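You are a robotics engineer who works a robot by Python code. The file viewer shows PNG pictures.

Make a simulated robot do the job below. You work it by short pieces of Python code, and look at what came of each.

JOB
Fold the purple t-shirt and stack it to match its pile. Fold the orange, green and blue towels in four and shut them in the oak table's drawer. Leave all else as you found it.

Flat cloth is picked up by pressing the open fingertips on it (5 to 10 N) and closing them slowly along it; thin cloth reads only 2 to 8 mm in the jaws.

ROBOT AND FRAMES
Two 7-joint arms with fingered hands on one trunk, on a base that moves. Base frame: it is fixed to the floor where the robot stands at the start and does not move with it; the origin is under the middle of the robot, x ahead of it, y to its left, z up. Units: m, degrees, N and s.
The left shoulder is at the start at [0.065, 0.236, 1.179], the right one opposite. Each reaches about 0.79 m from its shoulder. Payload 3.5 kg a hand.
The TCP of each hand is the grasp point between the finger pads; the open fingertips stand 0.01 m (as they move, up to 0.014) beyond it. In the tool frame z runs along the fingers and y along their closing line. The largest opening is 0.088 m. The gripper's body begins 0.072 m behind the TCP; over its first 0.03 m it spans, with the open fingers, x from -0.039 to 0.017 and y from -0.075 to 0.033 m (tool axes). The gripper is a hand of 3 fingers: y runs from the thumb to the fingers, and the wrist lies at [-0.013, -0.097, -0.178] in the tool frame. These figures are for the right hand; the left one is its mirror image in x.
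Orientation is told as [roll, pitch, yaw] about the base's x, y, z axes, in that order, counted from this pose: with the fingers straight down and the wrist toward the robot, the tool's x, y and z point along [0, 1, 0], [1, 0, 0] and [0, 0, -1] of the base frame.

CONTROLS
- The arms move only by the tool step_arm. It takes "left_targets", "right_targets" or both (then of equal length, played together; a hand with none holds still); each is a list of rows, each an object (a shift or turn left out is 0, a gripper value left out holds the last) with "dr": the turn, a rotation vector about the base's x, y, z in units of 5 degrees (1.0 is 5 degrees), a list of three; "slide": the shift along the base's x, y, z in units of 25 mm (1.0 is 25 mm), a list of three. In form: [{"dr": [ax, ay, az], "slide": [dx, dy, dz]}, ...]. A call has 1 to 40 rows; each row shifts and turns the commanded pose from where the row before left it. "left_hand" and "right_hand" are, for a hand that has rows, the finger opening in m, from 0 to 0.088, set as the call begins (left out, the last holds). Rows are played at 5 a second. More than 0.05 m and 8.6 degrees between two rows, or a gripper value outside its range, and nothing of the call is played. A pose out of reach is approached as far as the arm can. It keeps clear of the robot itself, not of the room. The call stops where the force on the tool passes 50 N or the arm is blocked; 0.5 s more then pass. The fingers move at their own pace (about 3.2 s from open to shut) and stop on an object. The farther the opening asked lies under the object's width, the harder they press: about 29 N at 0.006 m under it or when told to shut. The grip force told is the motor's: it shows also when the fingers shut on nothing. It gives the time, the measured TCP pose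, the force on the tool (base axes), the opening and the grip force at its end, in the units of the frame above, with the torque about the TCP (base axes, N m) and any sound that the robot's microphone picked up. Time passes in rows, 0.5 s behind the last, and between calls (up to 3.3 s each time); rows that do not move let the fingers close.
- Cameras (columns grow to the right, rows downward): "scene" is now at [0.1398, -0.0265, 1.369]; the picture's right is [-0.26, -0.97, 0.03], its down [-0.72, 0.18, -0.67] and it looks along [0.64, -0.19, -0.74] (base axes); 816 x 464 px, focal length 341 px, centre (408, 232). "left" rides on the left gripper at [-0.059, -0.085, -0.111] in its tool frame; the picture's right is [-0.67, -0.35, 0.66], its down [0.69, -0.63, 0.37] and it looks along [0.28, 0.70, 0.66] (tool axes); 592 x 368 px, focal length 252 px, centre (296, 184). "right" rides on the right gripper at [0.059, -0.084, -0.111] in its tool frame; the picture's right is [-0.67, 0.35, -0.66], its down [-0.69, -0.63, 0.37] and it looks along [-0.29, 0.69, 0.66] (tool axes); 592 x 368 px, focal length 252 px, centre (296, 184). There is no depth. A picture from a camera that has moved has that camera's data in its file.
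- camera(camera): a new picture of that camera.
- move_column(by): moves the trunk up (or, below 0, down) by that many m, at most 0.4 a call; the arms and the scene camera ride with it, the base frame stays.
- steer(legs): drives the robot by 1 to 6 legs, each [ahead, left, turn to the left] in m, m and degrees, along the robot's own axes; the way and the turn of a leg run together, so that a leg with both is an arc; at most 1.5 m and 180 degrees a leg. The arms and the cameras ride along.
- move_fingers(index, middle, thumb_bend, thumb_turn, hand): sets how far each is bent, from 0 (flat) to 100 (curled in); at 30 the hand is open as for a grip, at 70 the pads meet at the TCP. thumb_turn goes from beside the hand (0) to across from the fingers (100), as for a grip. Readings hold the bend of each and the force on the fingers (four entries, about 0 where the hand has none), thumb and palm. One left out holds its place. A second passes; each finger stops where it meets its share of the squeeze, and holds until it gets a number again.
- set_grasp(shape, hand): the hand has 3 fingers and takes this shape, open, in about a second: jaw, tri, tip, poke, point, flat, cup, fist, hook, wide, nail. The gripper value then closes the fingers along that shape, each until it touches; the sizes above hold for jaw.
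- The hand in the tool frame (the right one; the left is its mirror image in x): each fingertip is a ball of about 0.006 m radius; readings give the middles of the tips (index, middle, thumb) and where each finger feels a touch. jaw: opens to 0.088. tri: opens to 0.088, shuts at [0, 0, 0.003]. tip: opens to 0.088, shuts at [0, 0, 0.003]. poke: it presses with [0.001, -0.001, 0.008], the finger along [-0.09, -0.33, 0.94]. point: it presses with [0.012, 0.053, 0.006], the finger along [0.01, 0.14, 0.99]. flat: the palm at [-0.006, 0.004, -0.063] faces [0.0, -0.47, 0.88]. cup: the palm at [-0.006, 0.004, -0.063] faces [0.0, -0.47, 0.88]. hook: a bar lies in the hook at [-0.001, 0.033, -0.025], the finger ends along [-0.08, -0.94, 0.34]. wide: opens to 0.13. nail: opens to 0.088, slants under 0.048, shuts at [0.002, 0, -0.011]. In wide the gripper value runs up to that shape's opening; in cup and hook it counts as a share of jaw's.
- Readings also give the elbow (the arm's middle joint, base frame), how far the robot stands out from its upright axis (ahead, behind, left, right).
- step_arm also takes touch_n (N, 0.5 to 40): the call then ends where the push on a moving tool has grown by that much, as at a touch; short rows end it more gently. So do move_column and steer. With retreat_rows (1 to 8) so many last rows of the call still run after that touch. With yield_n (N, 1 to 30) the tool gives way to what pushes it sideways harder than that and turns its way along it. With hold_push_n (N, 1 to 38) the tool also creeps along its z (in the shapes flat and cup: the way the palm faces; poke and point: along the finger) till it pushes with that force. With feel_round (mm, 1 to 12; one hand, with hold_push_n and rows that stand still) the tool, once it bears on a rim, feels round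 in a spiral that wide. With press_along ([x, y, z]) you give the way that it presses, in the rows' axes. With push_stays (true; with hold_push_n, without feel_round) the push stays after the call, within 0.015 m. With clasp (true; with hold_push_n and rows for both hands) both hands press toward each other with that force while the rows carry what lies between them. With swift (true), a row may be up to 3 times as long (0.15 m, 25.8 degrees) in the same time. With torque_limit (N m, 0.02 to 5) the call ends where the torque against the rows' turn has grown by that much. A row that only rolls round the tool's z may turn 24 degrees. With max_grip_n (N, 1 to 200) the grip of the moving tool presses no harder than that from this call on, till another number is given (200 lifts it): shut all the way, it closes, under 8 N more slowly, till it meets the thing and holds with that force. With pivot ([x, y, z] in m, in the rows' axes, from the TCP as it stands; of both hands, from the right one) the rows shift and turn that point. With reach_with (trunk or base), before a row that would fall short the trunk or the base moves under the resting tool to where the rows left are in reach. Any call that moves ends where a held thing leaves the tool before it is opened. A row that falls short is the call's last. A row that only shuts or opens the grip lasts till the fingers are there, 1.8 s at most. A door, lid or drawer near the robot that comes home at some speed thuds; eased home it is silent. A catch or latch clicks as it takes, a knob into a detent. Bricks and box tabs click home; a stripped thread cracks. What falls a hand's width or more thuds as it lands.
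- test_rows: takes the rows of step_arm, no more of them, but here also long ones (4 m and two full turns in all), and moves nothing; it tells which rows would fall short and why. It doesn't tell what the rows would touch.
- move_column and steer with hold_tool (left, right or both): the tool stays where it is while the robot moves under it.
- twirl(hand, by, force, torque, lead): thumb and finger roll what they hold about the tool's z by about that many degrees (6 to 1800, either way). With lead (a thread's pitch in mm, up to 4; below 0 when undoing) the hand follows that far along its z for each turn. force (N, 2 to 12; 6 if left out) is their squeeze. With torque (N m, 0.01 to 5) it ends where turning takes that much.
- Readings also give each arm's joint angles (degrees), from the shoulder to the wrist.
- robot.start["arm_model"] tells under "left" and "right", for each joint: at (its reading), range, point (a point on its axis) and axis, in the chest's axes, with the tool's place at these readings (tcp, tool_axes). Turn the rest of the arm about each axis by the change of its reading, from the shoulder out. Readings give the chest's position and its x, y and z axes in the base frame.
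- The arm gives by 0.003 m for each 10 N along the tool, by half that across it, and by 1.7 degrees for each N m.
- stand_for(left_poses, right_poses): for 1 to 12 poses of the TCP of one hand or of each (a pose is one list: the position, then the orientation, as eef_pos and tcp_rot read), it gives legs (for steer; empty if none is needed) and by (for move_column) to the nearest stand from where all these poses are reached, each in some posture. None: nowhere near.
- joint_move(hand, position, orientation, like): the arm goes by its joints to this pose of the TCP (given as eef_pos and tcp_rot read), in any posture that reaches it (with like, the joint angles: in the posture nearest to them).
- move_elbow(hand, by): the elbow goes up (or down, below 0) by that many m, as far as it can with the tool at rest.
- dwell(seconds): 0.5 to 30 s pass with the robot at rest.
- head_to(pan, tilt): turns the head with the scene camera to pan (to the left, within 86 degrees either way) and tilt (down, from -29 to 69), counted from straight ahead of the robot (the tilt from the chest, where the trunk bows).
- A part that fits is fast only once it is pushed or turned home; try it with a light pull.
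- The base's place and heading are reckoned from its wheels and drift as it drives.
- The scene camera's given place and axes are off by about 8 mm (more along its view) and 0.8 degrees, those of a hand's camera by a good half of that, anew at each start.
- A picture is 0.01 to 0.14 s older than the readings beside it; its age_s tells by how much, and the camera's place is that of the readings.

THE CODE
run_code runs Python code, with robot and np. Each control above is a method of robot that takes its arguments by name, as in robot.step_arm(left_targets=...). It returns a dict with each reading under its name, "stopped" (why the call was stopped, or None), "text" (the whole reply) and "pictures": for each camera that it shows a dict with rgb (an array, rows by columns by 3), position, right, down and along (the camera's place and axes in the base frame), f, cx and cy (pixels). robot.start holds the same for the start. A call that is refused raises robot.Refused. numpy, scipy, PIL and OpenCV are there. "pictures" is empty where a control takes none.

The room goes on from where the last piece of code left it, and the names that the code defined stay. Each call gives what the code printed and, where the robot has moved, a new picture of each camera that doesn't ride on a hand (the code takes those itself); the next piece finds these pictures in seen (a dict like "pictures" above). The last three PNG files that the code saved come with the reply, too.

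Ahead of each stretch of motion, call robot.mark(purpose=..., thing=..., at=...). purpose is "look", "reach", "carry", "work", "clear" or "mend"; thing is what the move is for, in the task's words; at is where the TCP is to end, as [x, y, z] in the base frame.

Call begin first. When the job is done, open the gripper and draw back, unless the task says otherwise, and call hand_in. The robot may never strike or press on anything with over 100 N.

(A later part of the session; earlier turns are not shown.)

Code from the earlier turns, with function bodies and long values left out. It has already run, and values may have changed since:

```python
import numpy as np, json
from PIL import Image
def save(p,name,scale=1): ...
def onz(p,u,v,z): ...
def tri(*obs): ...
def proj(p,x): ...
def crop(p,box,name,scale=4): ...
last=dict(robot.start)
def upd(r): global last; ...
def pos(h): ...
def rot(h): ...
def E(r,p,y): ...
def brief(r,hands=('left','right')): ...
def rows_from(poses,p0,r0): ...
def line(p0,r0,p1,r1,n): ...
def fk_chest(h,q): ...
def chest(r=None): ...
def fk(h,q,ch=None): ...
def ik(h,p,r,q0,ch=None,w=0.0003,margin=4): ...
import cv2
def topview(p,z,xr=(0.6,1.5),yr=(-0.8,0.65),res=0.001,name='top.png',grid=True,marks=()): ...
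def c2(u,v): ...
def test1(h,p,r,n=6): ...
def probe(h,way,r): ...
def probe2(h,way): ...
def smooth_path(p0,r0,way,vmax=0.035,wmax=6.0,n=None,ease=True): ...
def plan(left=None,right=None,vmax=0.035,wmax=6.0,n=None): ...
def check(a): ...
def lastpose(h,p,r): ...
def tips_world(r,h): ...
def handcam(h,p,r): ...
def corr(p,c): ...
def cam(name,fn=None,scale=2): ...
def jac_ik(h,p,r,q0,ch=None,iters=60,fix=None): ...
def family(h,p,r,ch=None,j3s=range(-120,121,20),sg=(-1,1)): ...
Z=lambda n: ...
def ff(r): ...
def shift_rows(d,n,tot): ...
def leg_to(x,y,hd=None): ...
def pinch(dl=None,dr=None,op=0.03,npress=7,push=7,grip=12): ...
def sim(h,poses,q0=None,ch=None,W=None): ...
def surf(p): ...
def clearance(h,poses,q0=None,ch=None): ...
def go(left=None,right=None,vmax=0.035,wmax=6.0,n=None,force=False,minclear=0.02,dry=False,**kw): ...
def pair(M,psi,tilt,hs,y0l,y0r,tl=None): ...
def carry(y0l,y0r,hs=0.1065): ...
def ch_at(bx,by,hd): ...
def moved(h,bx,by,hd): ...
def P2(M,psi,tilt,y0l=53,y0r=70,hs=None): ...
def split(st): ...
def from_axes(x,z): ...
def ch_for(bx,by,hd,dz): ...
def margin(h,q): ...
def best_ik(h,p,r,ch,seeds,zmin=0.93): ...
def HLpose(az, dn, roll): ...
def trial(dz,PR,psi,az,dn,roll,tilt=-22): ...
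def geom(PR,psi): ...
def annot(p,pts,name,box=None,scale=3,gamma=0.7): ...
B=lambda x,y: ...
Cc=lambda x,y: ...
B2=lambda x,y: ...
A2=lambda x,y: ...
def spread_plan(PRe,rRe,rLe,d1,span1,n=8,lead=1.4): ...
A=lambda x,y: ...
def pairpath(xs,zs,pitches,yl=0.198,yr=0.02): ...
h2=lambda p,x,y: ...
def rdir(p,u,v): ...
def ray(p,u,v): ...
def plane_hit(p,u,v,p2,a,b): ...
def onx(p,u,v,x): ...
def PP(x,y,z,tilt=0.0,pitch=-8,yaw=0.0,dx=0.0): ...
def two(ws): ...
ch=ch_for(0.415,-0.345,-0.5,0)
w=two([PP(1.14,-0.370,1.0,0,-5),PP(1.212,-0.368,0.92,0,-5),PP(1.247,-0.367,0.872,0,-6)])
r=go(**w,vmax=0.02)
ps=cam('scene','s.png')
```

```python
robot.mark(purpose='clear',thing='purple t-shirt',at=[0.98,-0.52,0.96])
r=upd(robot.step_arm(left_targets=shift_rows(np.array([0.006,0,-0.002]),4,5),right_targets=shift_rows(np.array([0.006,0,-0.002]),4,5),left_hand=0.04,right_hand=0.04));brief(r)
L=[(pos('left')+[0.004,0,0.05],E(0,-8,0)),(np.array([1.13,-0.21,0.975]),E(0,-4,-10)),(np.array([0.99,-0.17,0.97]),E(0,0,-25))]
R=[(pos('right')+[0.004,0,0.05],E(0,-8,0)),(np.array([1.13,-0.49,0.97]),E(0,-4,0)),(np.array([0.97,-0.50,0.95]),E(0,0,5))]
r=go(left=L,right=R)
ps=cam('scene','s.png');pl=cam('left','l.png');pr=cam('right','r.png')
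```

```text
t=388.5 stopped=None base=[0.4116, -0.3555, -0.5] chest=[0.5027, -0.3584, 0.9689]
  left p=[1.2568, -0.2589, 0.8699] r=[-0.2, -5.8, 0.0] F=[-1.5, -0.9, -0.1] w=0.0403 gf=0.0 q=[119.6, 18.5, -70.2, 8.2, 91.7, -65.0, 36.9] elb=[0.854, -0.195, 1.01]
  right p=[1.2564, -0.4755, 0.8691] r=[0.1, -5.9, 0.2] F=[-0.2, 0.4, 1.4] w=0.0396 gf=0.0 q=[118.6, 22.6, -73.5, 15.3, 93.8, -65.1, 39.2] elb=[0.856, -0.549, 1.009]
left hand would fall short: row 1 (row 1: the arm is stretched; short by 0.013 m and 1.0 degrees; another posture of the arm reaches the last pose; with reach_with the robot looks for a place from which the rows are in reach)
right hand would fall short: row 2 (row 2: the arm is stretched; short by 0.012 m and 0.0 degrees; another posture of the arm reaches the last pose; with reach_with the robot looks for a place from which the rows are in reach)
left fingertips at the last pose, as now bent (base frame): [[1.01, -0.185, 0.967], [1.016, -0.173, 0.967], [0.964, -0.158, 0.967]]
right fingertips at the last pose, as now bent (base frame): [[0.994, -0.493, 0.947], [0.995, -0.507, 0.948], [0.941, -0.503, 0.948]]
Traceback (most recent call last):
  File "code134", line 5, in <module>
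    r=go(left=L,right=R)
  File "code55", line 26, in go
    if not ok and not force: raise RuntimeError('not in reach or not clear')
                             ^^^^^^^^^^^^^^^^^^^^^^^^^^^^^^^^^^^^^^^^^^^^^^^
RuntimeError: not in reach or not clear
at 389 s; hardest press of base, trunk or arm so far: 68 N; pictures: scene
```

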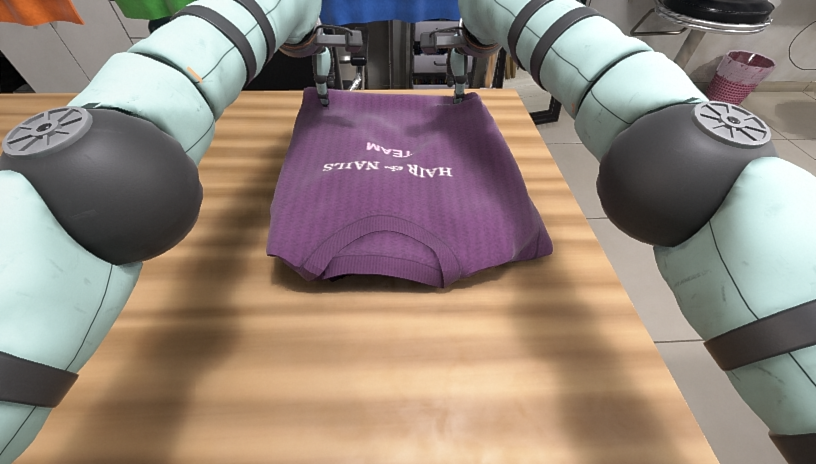

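```python
L=[(pos('left')+[0.0,0,0.02],E(0,-12,0)),(pos('left')+[-0.002,0,0.055],E(0,-15,0)),(np.array([1.13,-0.21,0.975]),E(0,-6,-10)),(np.array([0.99,-0.17,0.97]),E(0,0,-25))]
R=[(pos('right')+[0.0,0,0.02],E(0,-12,0)),(pos('right')+[-0.002,0,0.055],E(0,-15,0)),(np.array([1.13,-0.49,0.97]),E(0,-6,0)),(np.array([0.97,-0.50,0.95]),E(0,0,5))]
robot.mark(purpose='clear',thing='purple t-shirt',at=[0.97,-0.50,0.95])
r=go(left=L,right=R)
ps=cam('scene','s.png');pl=cam('left','l.png');pr=cam('right','r.png')
```

```text
t=392.6 stopped=None base=[0.4116, -0.3555, -0.5] chest=[0.5007, -0.358, 0.9704]
  left p=[0.9886, -0.1701, 0.9706] r=[0.2, -0.2, -25.1] F=[-0.6, -0.6, -1.3] w=0.0403 gf=0.0 q=[119.3, 84.0, -67.2, 110.8, 118.2, -85.5, 58.9] elb=[0.732, 0.102, 1.074]
  right p=[0.9681, -0.5004, 0.9507] r=[-0.2, 0.0, 4.8] F=[-0.7, -1.5, 0.3] w=0.0396 gf=0.0 q=[132.8, 75.2, -82.1, 118.0, 111.3, -92.8, 97.3] elb=[0.751, -0.783, 1.109]
at 393 s; hardest press of base, trunk or arm so far: 68 N; pictures: scene, s.png, l.png, r.png
```

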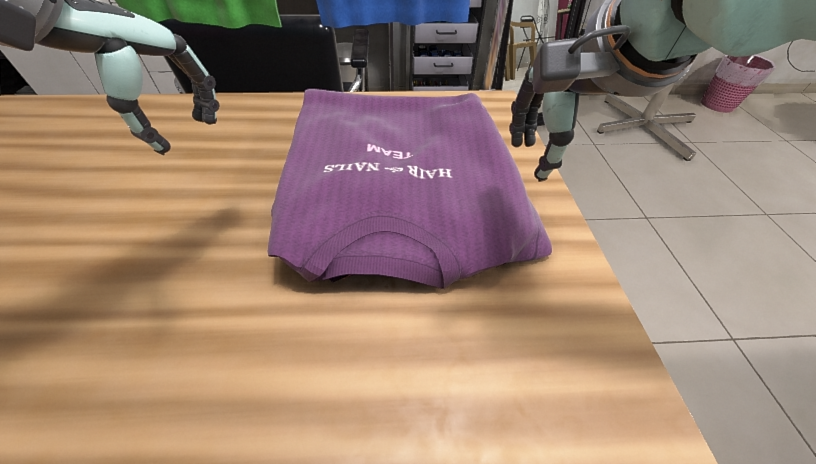

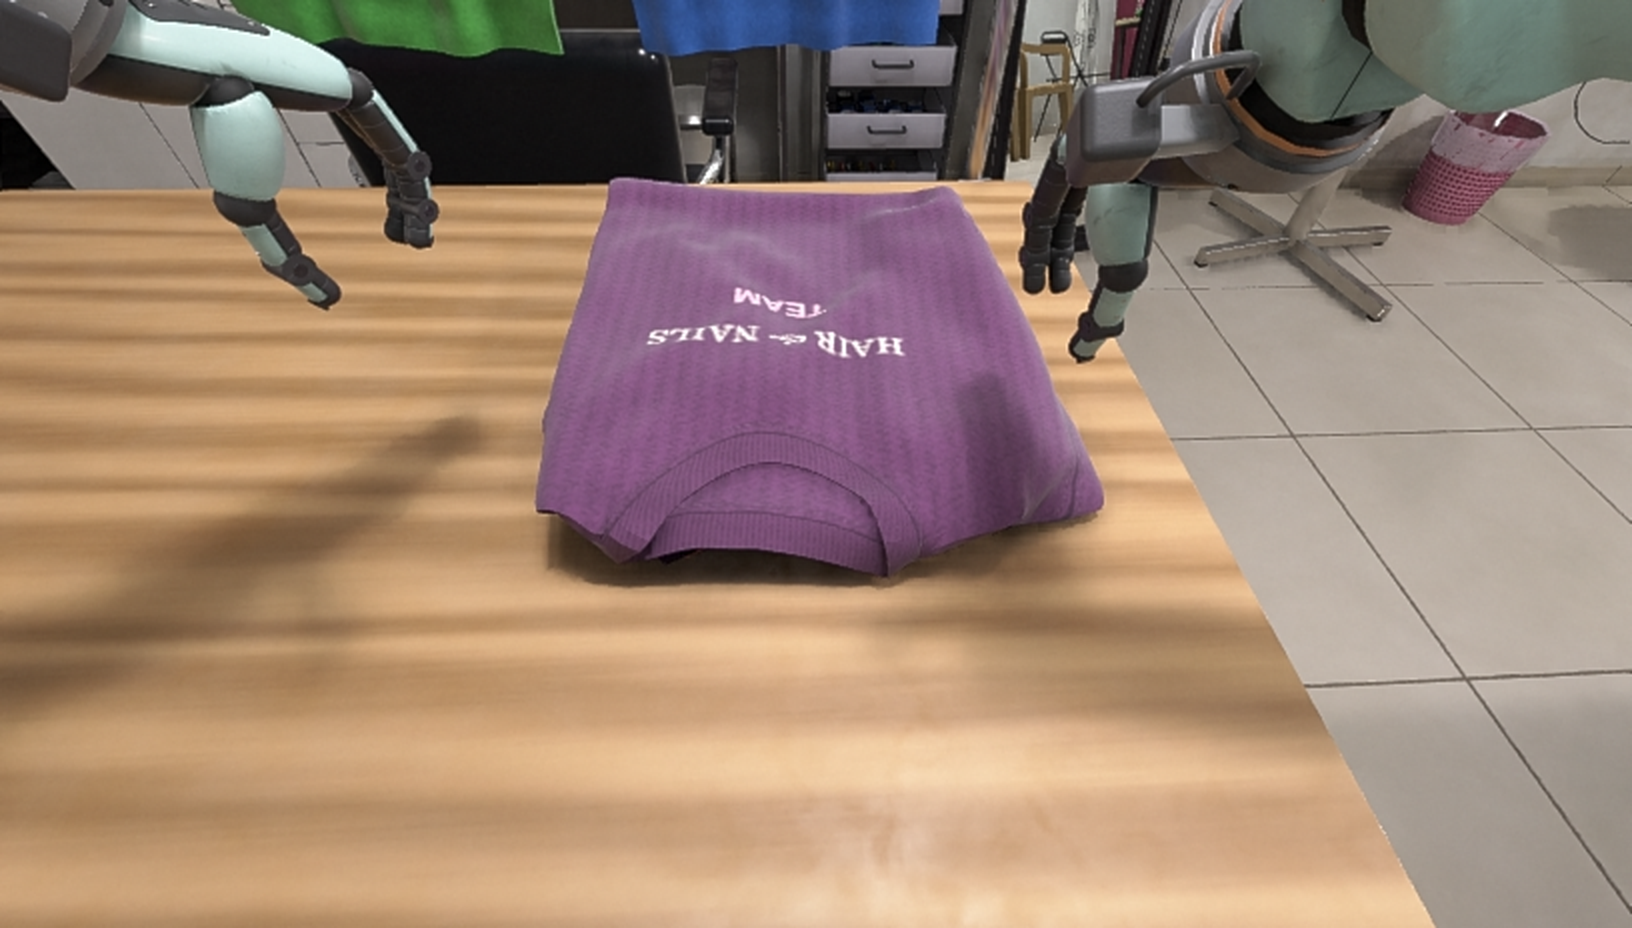

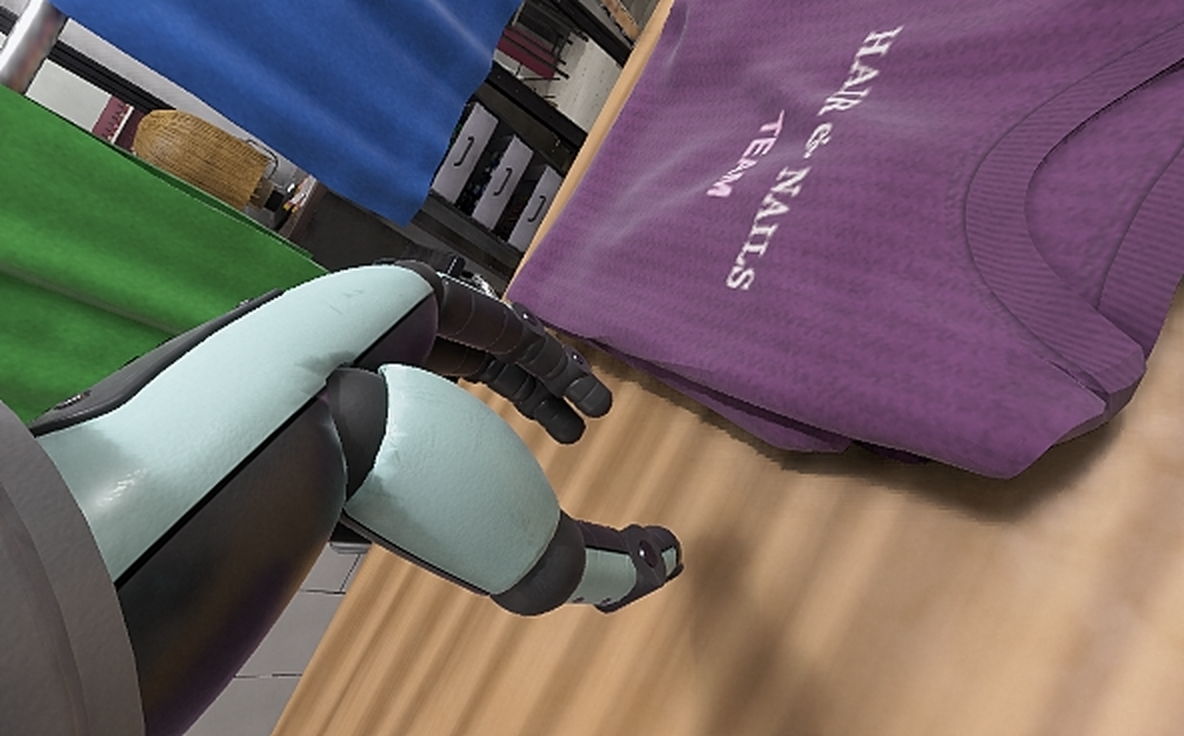

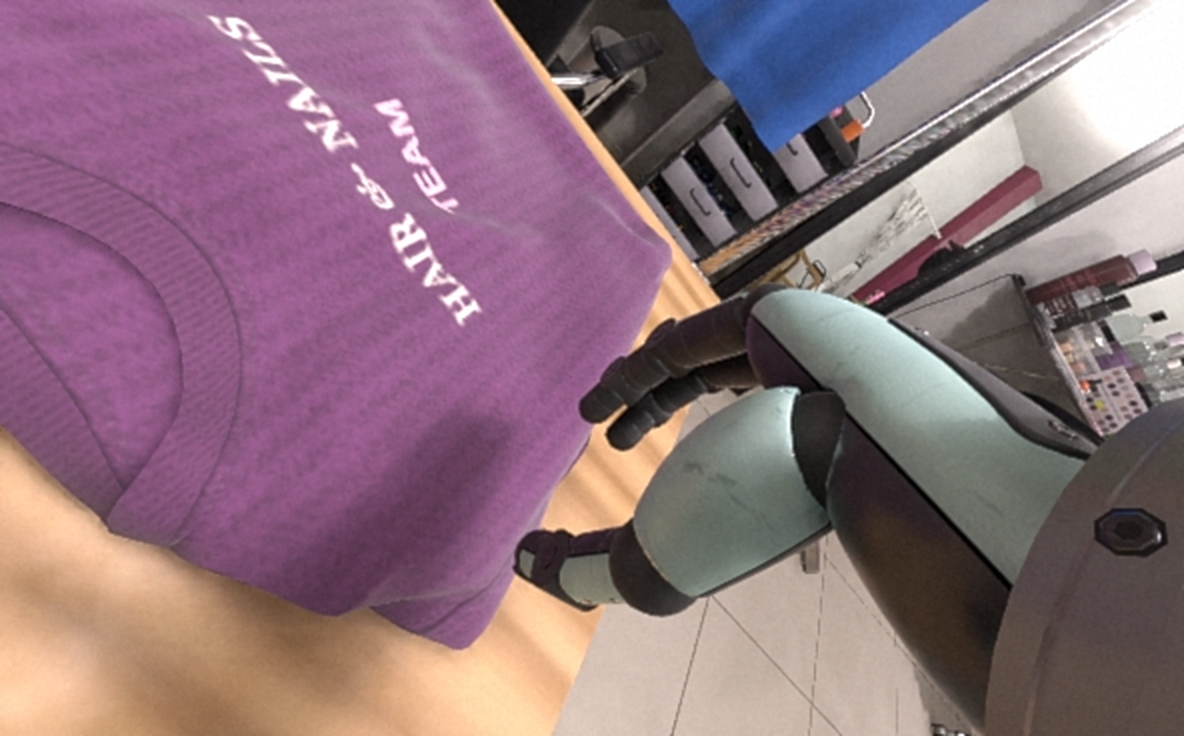

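```python
print('shR outer',tri(h2(ps,1103,508),h2(pr,464,648)))
print('shR kink',tri(h2(ps,1022,522),h2(pr,338,615)))
print('armhole seam end',tri(h2(ps,1072,517),h2(pr,412,632)))
print('neckR',tri(h2(ps,888,576),h2(pr,108,528)))
print('foldR',tri(h2(ps,948,188),h2(pr,669,248)))
print('foldL',tri(h2(ps,612,179),h2(pl,507,297)))
print('shL',tri(h2(ps,538,511),h2(pl,1010,478)))
print('neckL',tri(h2(ps,622,562),h2(pl,1108,418)))
print('H',tri(h2(ps,903,353),h2(pr,463,325),h2(pl,900,30)),'S',tri(h2(ps,655,337),h2(pl,738,283),h2(pr,228,25)))
print('M',tri(h2(ps,736,290),h2(pr,398,101),h2(pl,710,193)))
print('hemL',onz(pl,810/2,452/2,0.835),'pile shL',onz(pl,915/2,462/2,0.815))
print('table right edge',onz(ps,1435/2,927/2,0.802),onz(ps,1075/2,268/2,0.802),'far',onz(ps,500/2,183/2,0.802),onz(ps,1000/2,181/2,0.802))
annot(ps,[],'a.png',(250,80,570,310),4.5,0.55);annot(pl,[],'b.png',(240,130,592,280),4,0.45);annot(pr,[],'c.png',(0,190,320,350),4,0.55)
```

```text
shR outer (array([ 0.9516, -0.5627,  0.8084]), [0.0008, 0.0008])
shR kink (array([ 0.924 , -0.4973,  0.8341]), [0.0008, 0.0008])
armhole seam end (array([ 0.9399, -0.5347,  0.8162]), [0.0027, 0.0027])
neckR (array([ 0.9042, -0.4185,  0.8137]), [0.0015, 0.0015])
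foldR (array([ 1.2355, -0.5034,  0.8778]), [0.0004, 0.0004])
foldL (array([ 1.267 , -0.2216,  0.8721]), [0.0006, 0.0006])
shL (array([ 0.9263, -0.2279,  0.8533]), [0.0006, 0.0006])
neckL (array([ 0.9135, -0.2681,  0.8205]), [0.0008, 0.0008])
H (array([ 1.0545, -0.4446,  0.8516]), [0.0009, 0.0004, 0.0007]) S (array([ 1.0661, -0.2767,  0.8604]), [0.0008, 0.0004, 0.0008])
M (array([ 1.1183, -0.3309,  0.8621]), [0.0009, 0.001, 0.0005])
hemL [ 1.00033153 -0.20890479  0.835     ] pile shL [ 0.96452693 -0.22599451  0.815     ]
table right edge [ 0.72644334 -0.63627206  0.802     ] [ 1.2330832  -0.63327052  0.802     ] far [ 1.40635507 -0.07026578  0.802     ] [ 1.40226266 -0.60221457  0.802     ]
at 393 s; hardest press of base, trunk or arm so far: 68 N; pictures: a.png, b.png, c.png
```

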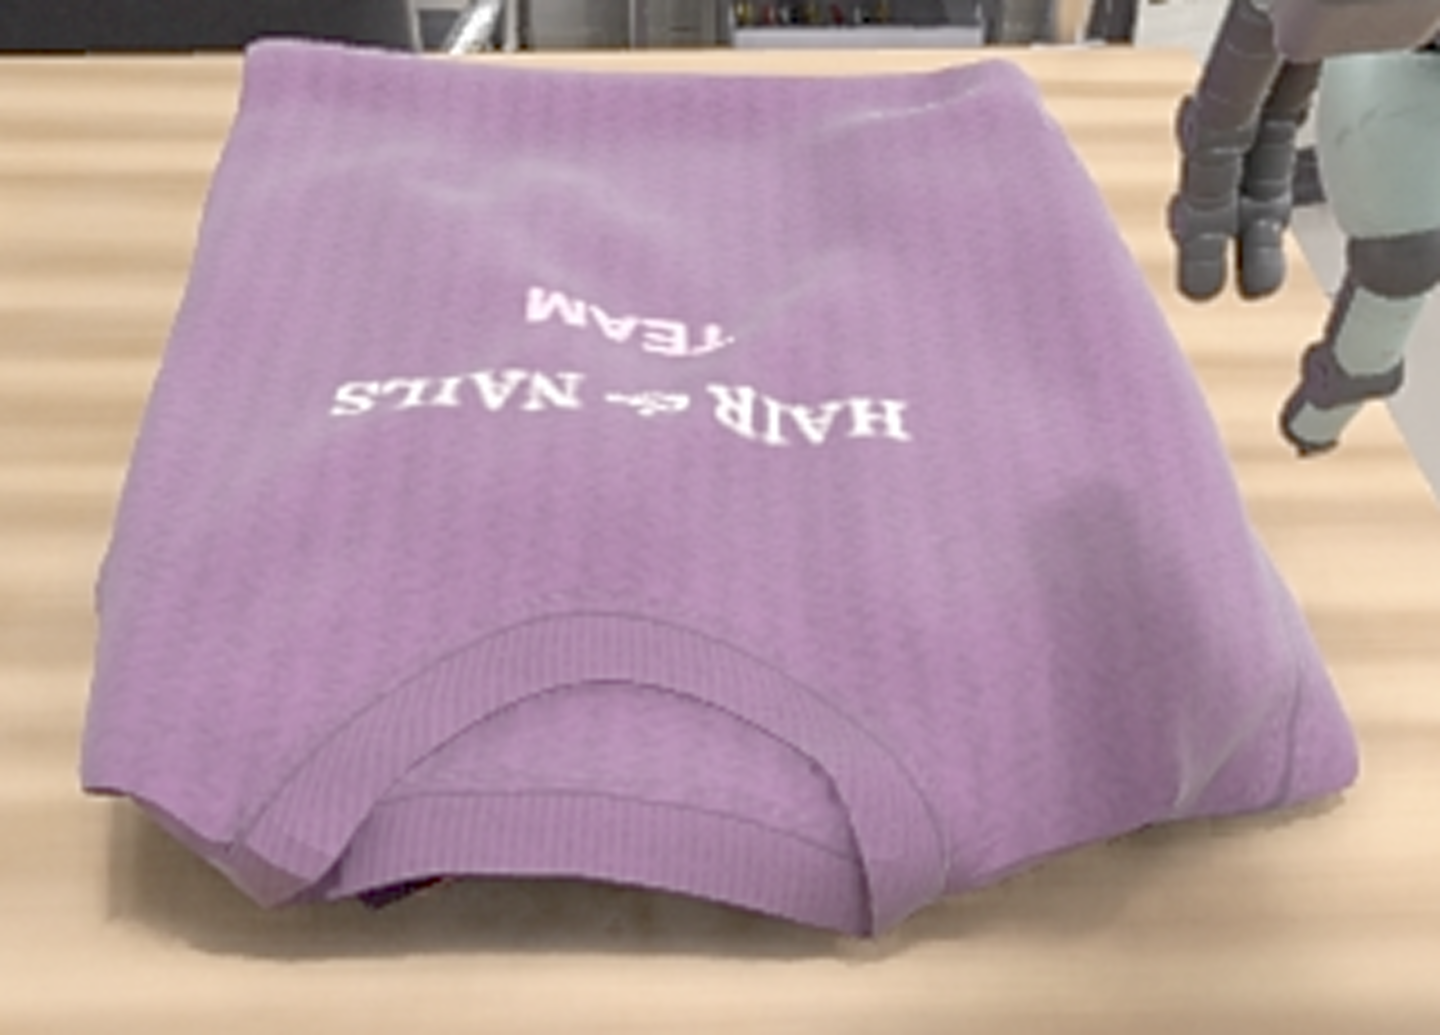

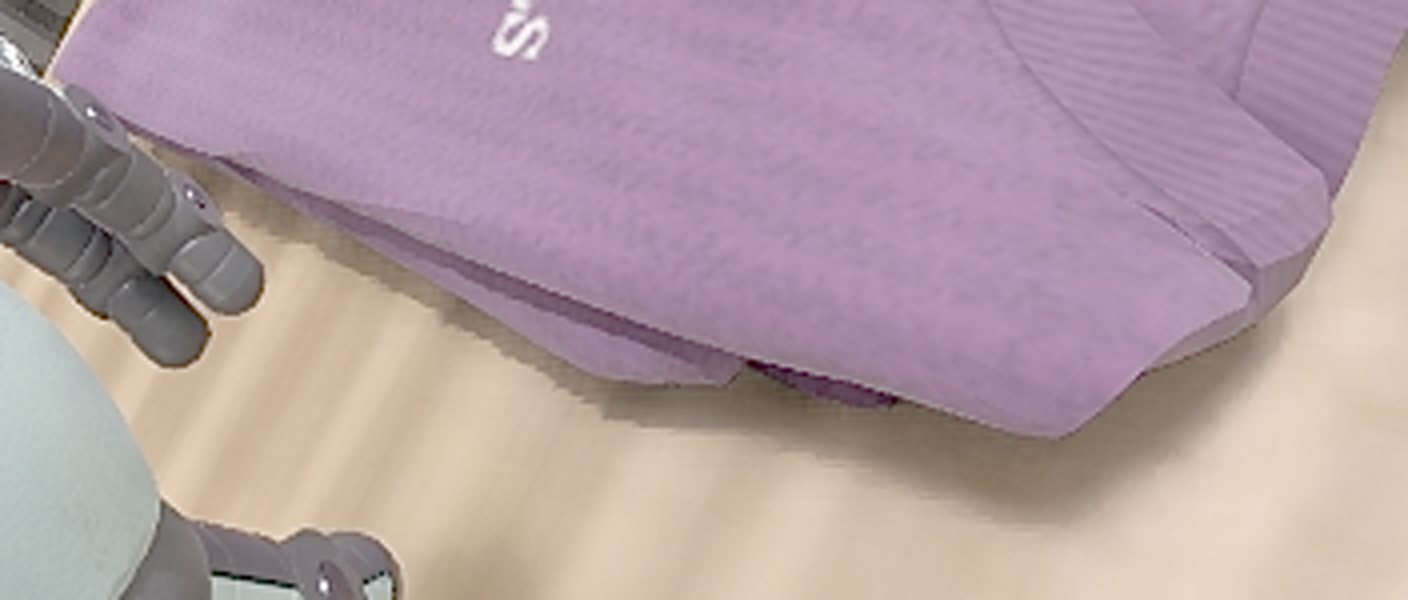

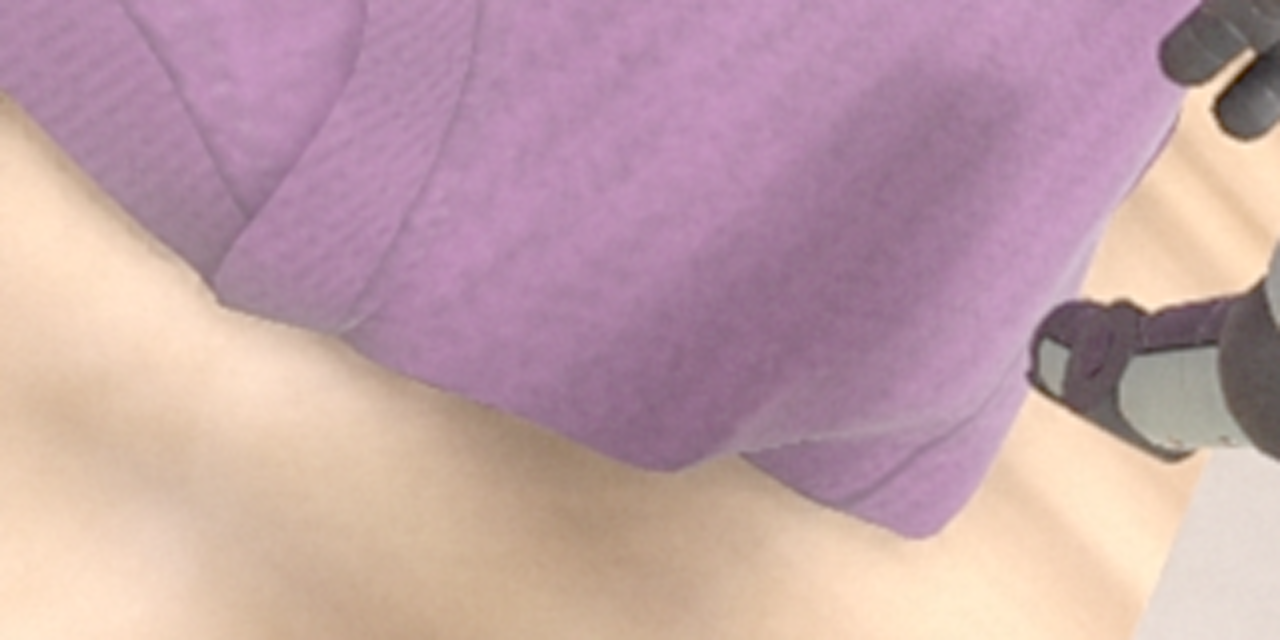

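```python
PILE_Z=0.875
def surf(p):
    x,y=p[0],p[1]
    if 0.88<x<1.31 and -0.56<y<-0.19: return PILE_Z
    if 0.65<x<1.48 and -0.70<y<0.59: return 0.802
    return 0.0
for bx in (0.30,0.26,0.22):
  for pit,yaw in ((-42,0),(-42,15),(-35,10)):
    ch=ch_for(bx,-0.3555,-0.5,0);d=np.array([bx-0.4116,0,0])
    rr_=E(0,pit,yaw)
    ps_=smooth_path(pos('right')+d,rot('right'),[(np.array([0.89,-0.49,0.87]),rr_),(np.array([0.935,-0.49,0.835]),rr_)])
    m,who,o=clearance('right',ps_,ch=ch);print(bx,pit,yaw,round(m,3),who,o[-1][0].round(),o[-1][1].round(3),o[-1][2].round(3),round(max(x[3] for x in o),4),handcam('right',[0.935,-0.49,0.835],rr_)['position'].round(3))
```

```text
0.3 -42 0 0.048 (10, np.float64(1.0)) [110.  65. -96. 127.  34. -98. 140.] [ 0.692 -0.764  1.009] [ 0.744 -0.503  0.902] 0.0002 [ 0.798 -0.431  0.861]
0.3 -42 15 0.048 (11, np.float64(1.0)) [ 98.  74. -85. 127.  16. -69. 121.] [ 0.656 -0.809  0.986] [ 0.754 -0.552  0.902] 0.0001 [ 0.788 -0.468  0.861]
0.3 -35 10 0.071 (9, np.float64(1.0)) [104.  72. -87. 126.  32. -75. 120.] [ 0.668 -0.795  1.003] [ 0.759 -0.534  0.925] 0.0002 [ 0.794 -0.455  0.878]
0.26 -42 0 0.048 (10, np.float64(1.0)) [109.  64. -95. 118.  30. -89. 135.] [ 0.658 -0.757  1.004] [ 0.744 -0.503  0.902] 0.0002 [ 0.798 -0.431  0.861]
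0.26 -42 15 0.048 (11, np.float64(1.0)) [ 98.  71. -84. 118.  15. -61. 118.] [ 0.628 -0.798  0.98 ] [ 0.754 -0.552  0.902] 0.0001 [ 0.788 -0.468  0.861]
0.26 -35 10 0.071 (9, np.float64(1.0)) [104.  69. -86. 117.  31. -68. 115.] [ 0.638 -0.785  0.998] [ 0.759 -0.534  0.925] 0.0002 [ 0.794 -0.455  0.878]
0.22 -42 0 0.048 (10, np.float64(1.0)) [108.  61. -93. 109.  28. -80. 130.] [ 0.626 -0.747  0.997] [ 0.744 -0.503  0.902] 0.0002 [ 0.798 -0.431  0.861]
0.22 -42 15 0.048 (11, np.float64(1.0)) [ 98.  67. -82. 108.  14. -54. 113.] [ 0.6   -0.784  0.972] [ 0.754 -0.552  0.902] 0.0001 [ 0.788 -0.468  0.861]
0.22 -35 10 0.071 (9, np.float64(1.0)) [103.  66. -84. 107.  30. -61. 109.] [ 0.61  -0.771  0.99 ] [ 0.759 -0.534  0.925] 0.0002 [ 0.794 -0.455  0.878]
at 393 s; hardest press of base, trunk or arm so far: 68 N; pictures: none, as the robot has not moved
```

```python
robot.mark(purpose='mend',thing='purple t-shirt',at=[0.872,-0.49,0.845])
r=upd(robot.steer(legs=[leg_to(0.31,-0.3555)]));brief(r)
r=go(right=[(np.array([0.868,-0.495,0.895]),E(0,-22,3)),(np.array([0.872,-0.49,0.848]),E(0,-42,5))],vmax=0.025)
ps=cam('scene','s.png');pl=cam('left');pr=cam('right','r.png')
```

```text
t=394.3 stopped=None base=[0.3069, -0.3556, -0.5] chest=[0.4005, -0.3579, 0.9703]
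  left p=[0.8887, -0.1695, 0.9698] r=[0.2, -0.1, -25.0] F=[-0.7, -1.4, 0.5] w=0.0403 gf=0.0 q=[119.3, 83.9, -67.2, 110.7, 118.2, -85.5, 58.8] elb=[0.632, 0.103, 1.074]
  right p=[0.8685, -0.4999, 0.9498] r=[-0.2, 0.1, 4.8] F=[-0.7, -0.2, 0.8] w=0.0396 gf=0.1 q=[132.7, 75.2, -82.1, 117.9, 111.2, -92.7, 97.3] elb=[0.65, -0.782, 1.109]
t=396.8 stopped=None base=[0.3071, -0.3556, -0.5] chest=[0.4003, -0.358, 0.9698]
  right p=[0.8713, -0.4901, 0.849] r=[0.0, -42.0, 4.9] F=[-0.4, 2.1, 1.5] w=0.0396 gf=0.1 q=[107.1, 70.9, -93.3, 143.9, 36.1, -107.4, 142.0] elb=[0.681, -0.791, 1.011]
at 397 s; hardest press of base, trunk or arm so far: 68 N; pictures: scene, s.png, r.png
```

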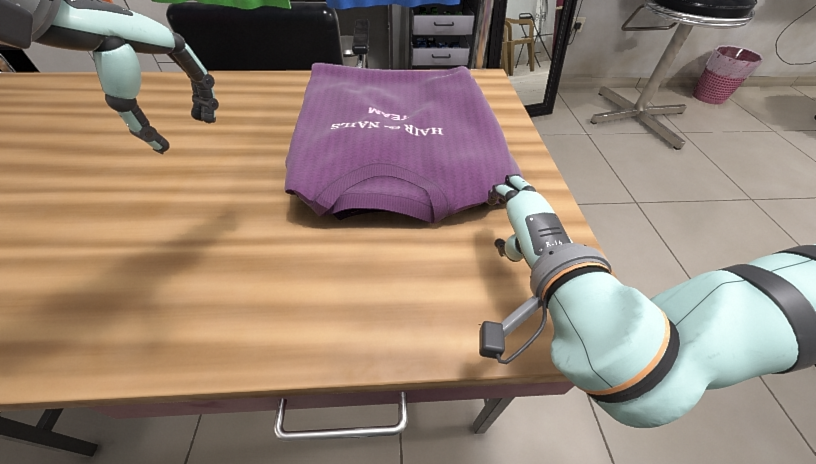

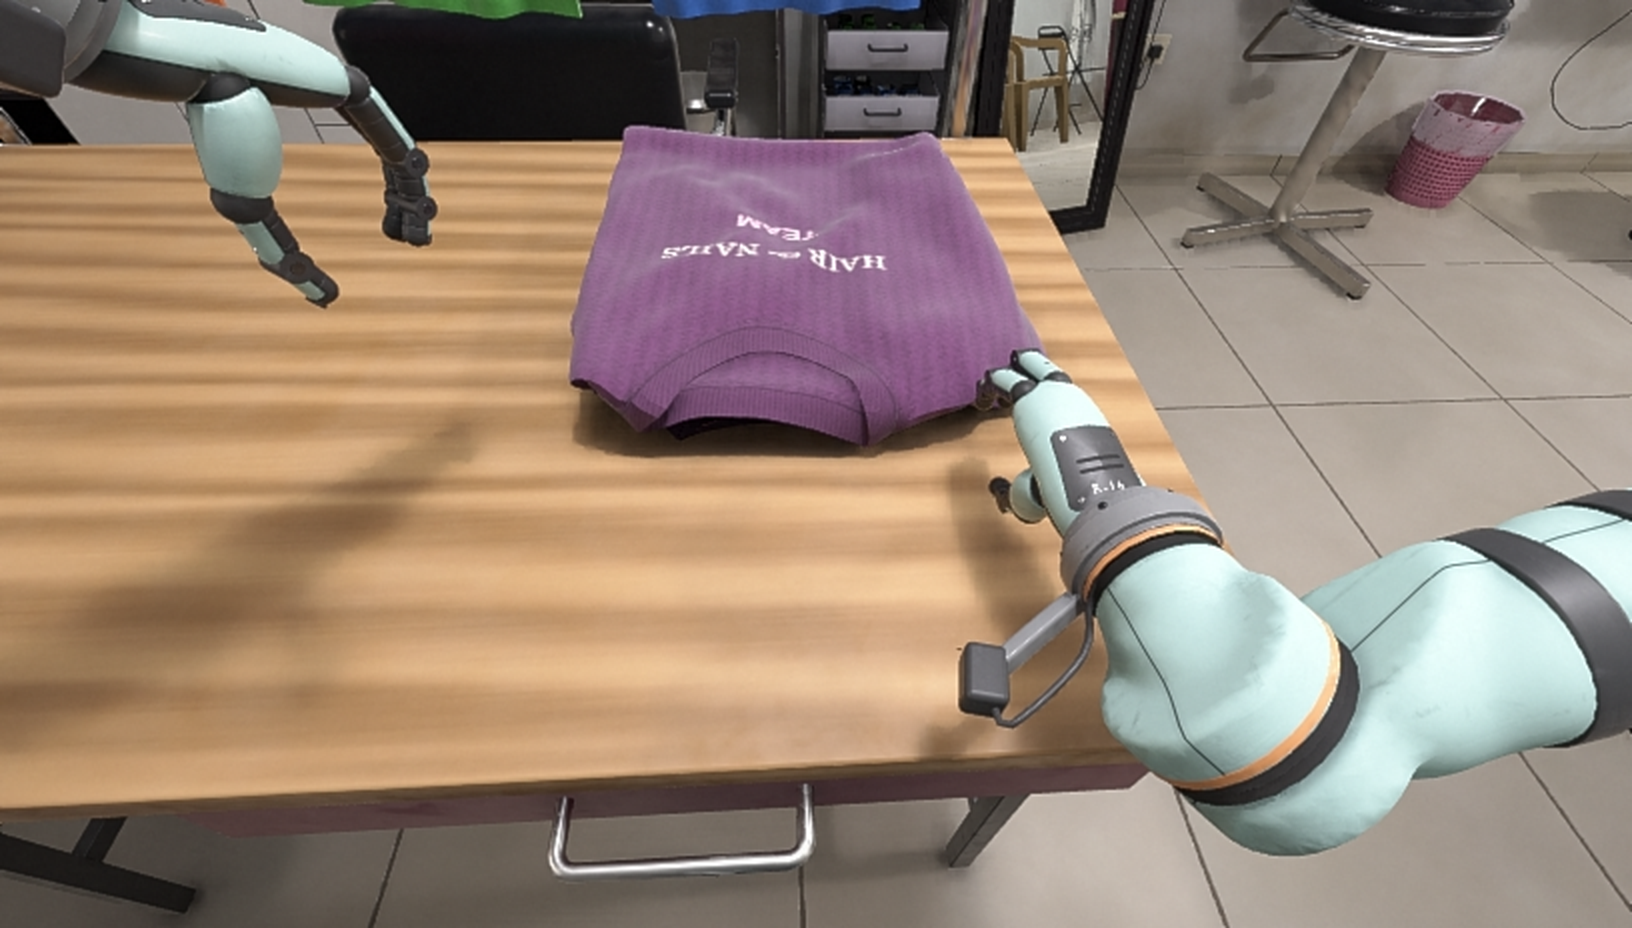

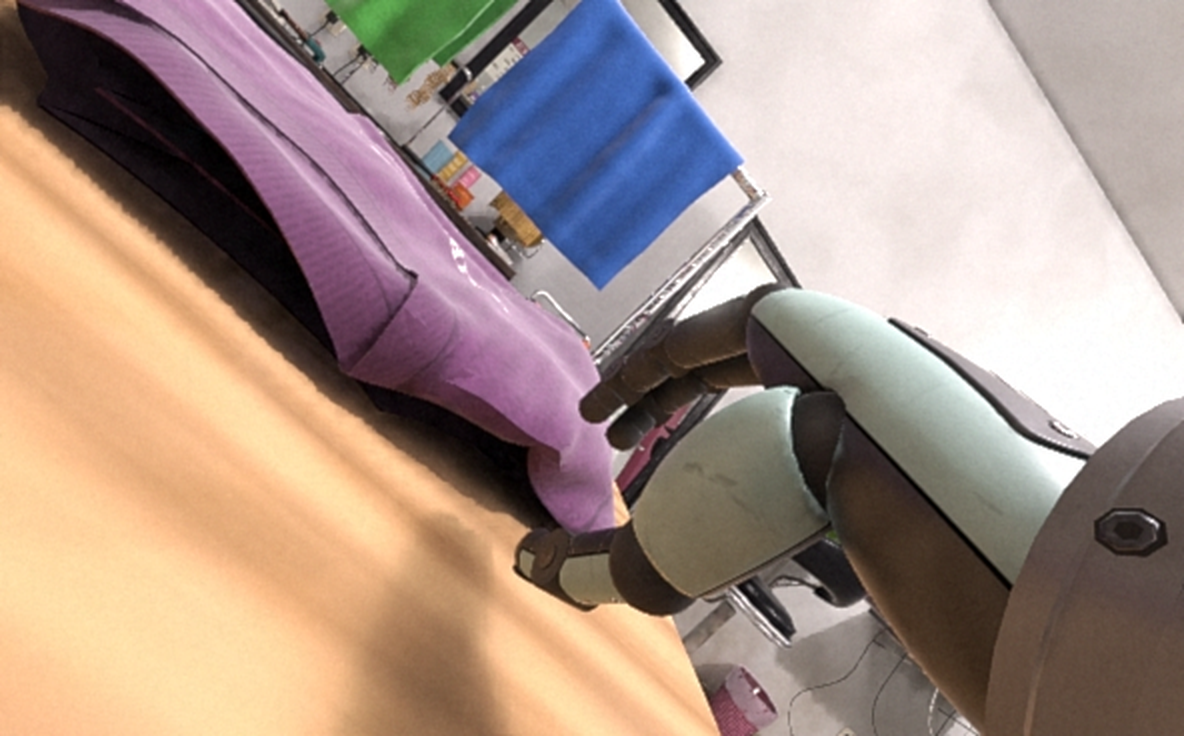

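```python
def upright(p,name,az,el,fov=60,size=(1400,700),gamma=0.45):
    a=np.array([np.cos(np.radians(el))*np.cos(np.radians(az)),np.cos(np.radians(el))*np.sin(np.radians(az)),np.sin(np.radians(el))])
    rt=np.cross(a,[0,0,1]);rt/=np.linalg.norm(rt);dn=np.cross(a,rt);f=size[0]/2/np.tan(np.radians(fov/2))
    U,V=np.meshgrid(np.arange(size[0])+0.5,np.arange(size[1])+0.5)
    D=a+((U-size[0]/2)/f)[...,None]*rt+((V-size[1]/2)/f)[...,None]*dn
    zz=D@p['along'];u=p['cx']+p['f']*(D@p['right'])/zz;v=p['cy']+p['f']*(D@p['down'])/zz;u[zz<=0]=-10
    im=(255*(np.asarray(p['rgb']).astype(np.float32)/255)**gamma).astype(np.uint8)
    im=cv2.remap(im,(u-0.5).astype(np.float32),(v-0.5).astype(np.float32),cv2.INTER_CUBIC);Image.fromarray(im).save(name)
    return dict(position=np.array(p['position']),along=a,right=rt,down=dn,f=f,cx=size[0]/2,cy=size[1]/2,rgb=im)
pu=upright(pr,'a.png',5,-12,85,(1500,600),0.4)
for nm,x in (('kink',[0.924,-0.4973,0.8341]),('neckR',[0.9042,-0.4185,0.8137]),('outer',[0.9516,-0.5627,0.8084]),('pile shR',[0.964,-0.512,0.833])): print(nm,np.round(proj(pu,np.array(x))[:2]))
print(pr['position'])
```

```text
kink [1066.  314.]
neckR [728. 413.]
outer [1277.  388.]
pile shR [1078.  287.]
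[ 0.72783881 -0.43889153  0.8778809 ]
at 397 s; hardest press of base, trunk or arm so far: 68 N; pictures: a.png
```

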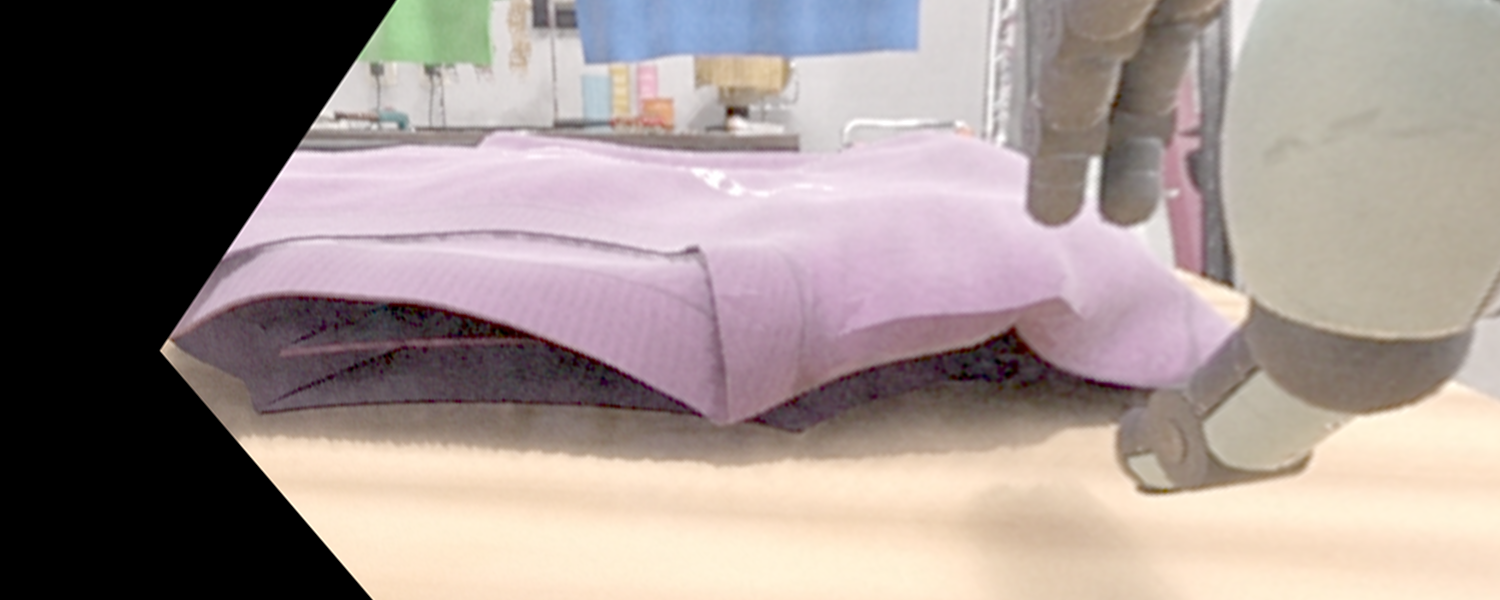

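```python
ps=cam('scene','s.png'); pr=cam('right','r.png'); pl=cam('left','l.png')
print(last.keys())
```

```text
dict_keys(['stopped', 'text', 'time_s', 'left_eef_pos', 'left_tcp_rot', 'left_ft_force', 'left_wrist_torque', 'left_grip_width', 'left_finger_force', 'left_shape', 'left_bend', 'left_finger forces', 'left_fingertips', 'left_joint angles', 'left_elbow', 'right_eef_pos', 'right_tcp_rot', 'right_ft_force', 'right_wrist_torque', 'right_grip_width', 'right_finger_force', 'right_shape', 'right_bend', 'right_finger forces', 'right_fingertips', 'right_joint angles', 'right_elbow', 'trunk travel left (down, up)', 'robot x, y, heading', 'stands out', 'chest position', 'chest axes', 'head pan, tilt', 'pictures', 'arm_model', 'left hand out of reach, approached as far as the arm can', "left joints allow a turn about the tool's z of", "right joints allow a turn about the tool's z of", 'left_mean force', 'right_mean force', 'the right forearm leant on something, up to 72 N', 'hardest press of base, trunk or arm so far', 'stops so far', 'stopped in row 16 (right hand)', 'right hand out of reach, approached as far as the arm can', 'left_touch'])
at 397 s; hardest press of base, trunk or arm so far: 68 N; pictures: s.png, r.png, l.png
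```

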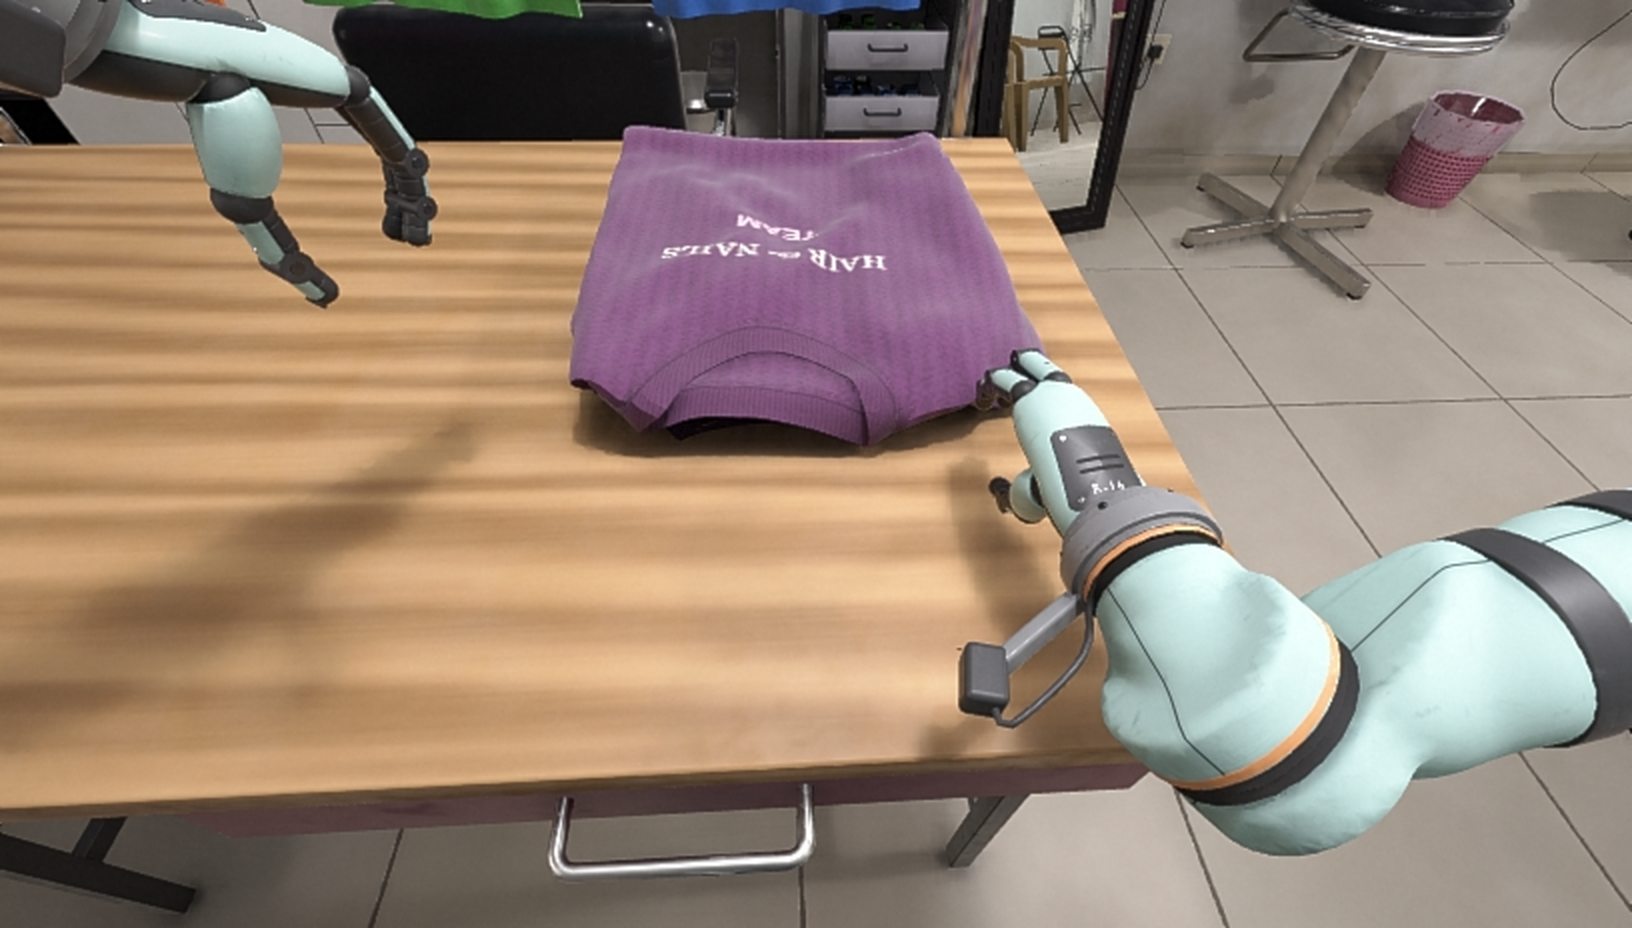

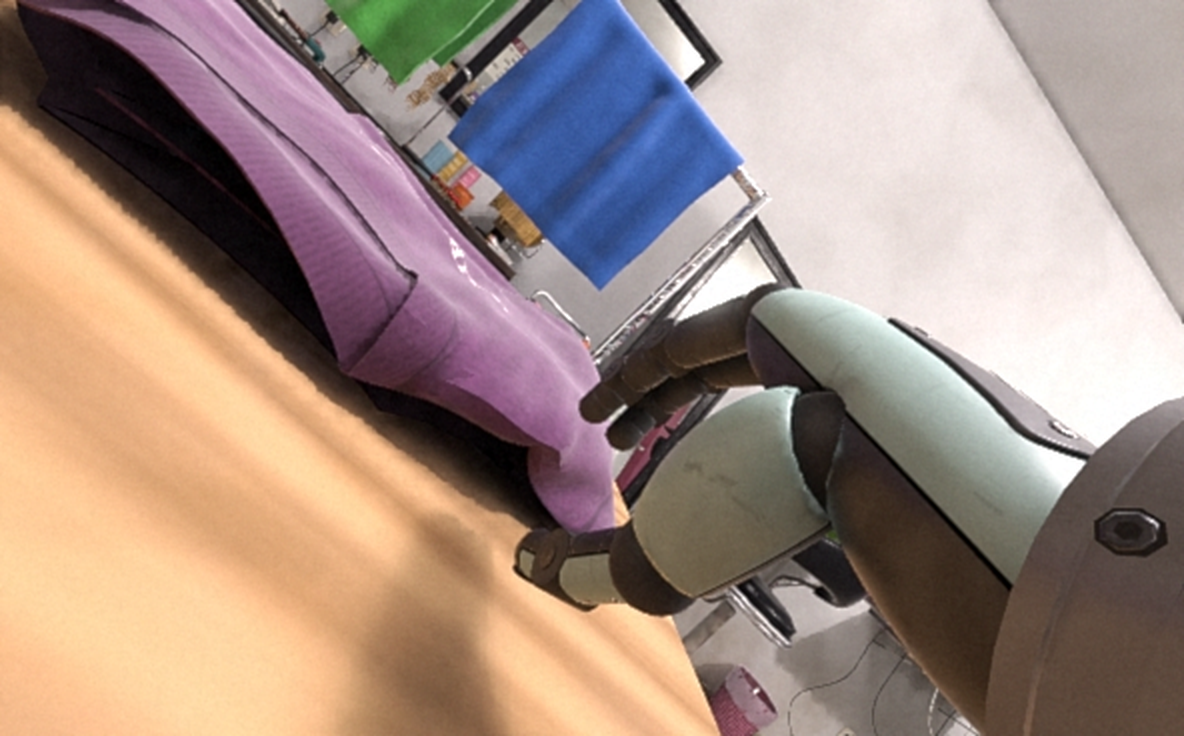

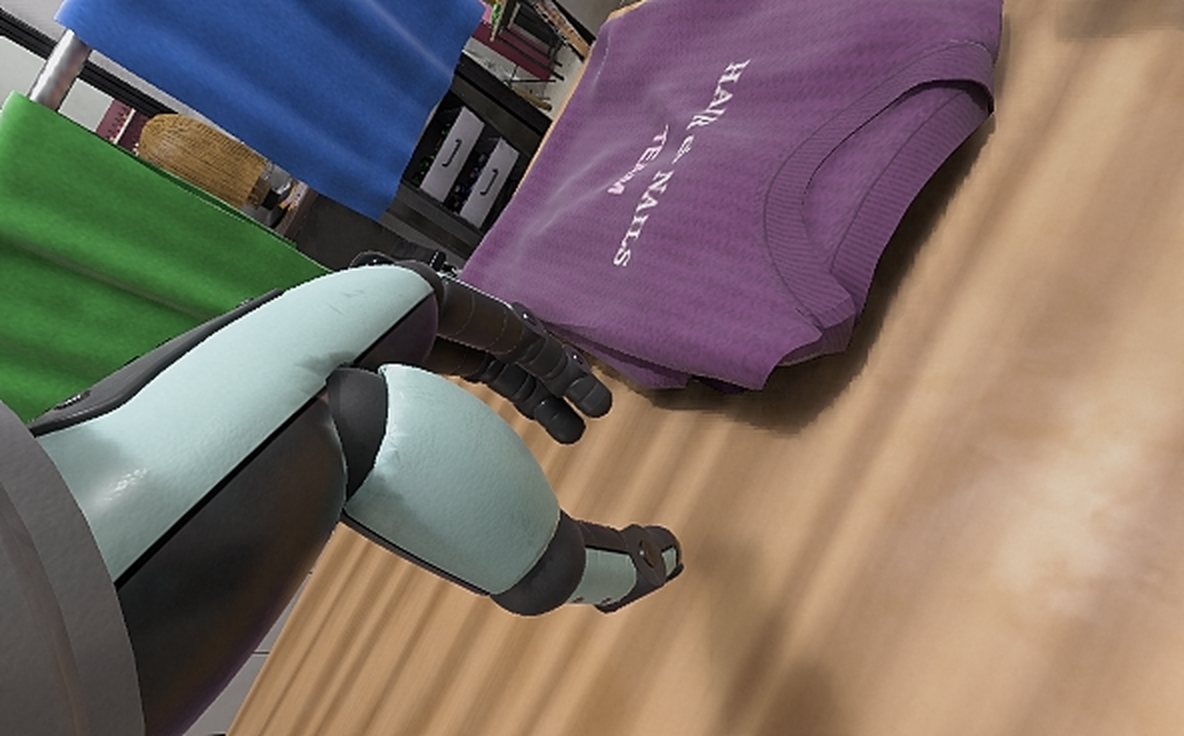

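```python
v=upright(pr,'u1.png',-18,-25,fov=75,size=(1400,800))
print(pr['position'], tips_world(last,'right'))
topview(ps,0.85,(0.75,1.4),(-0.7,-0.1),0.0006,'top.png');
```

```text
[ 0.72783881 -0.43889153  0.8778809 ] [[ 0.89236787 -0.48257294  0.86457684]
 [ 0.89335646 -0.49784431  0.86388551]
 [ 0.85242974 -0.49131628  0.83009381]]
at 397 s; hardest press of base, trunk or arm so far: 68 N; pictures: u1.png, top.png
```

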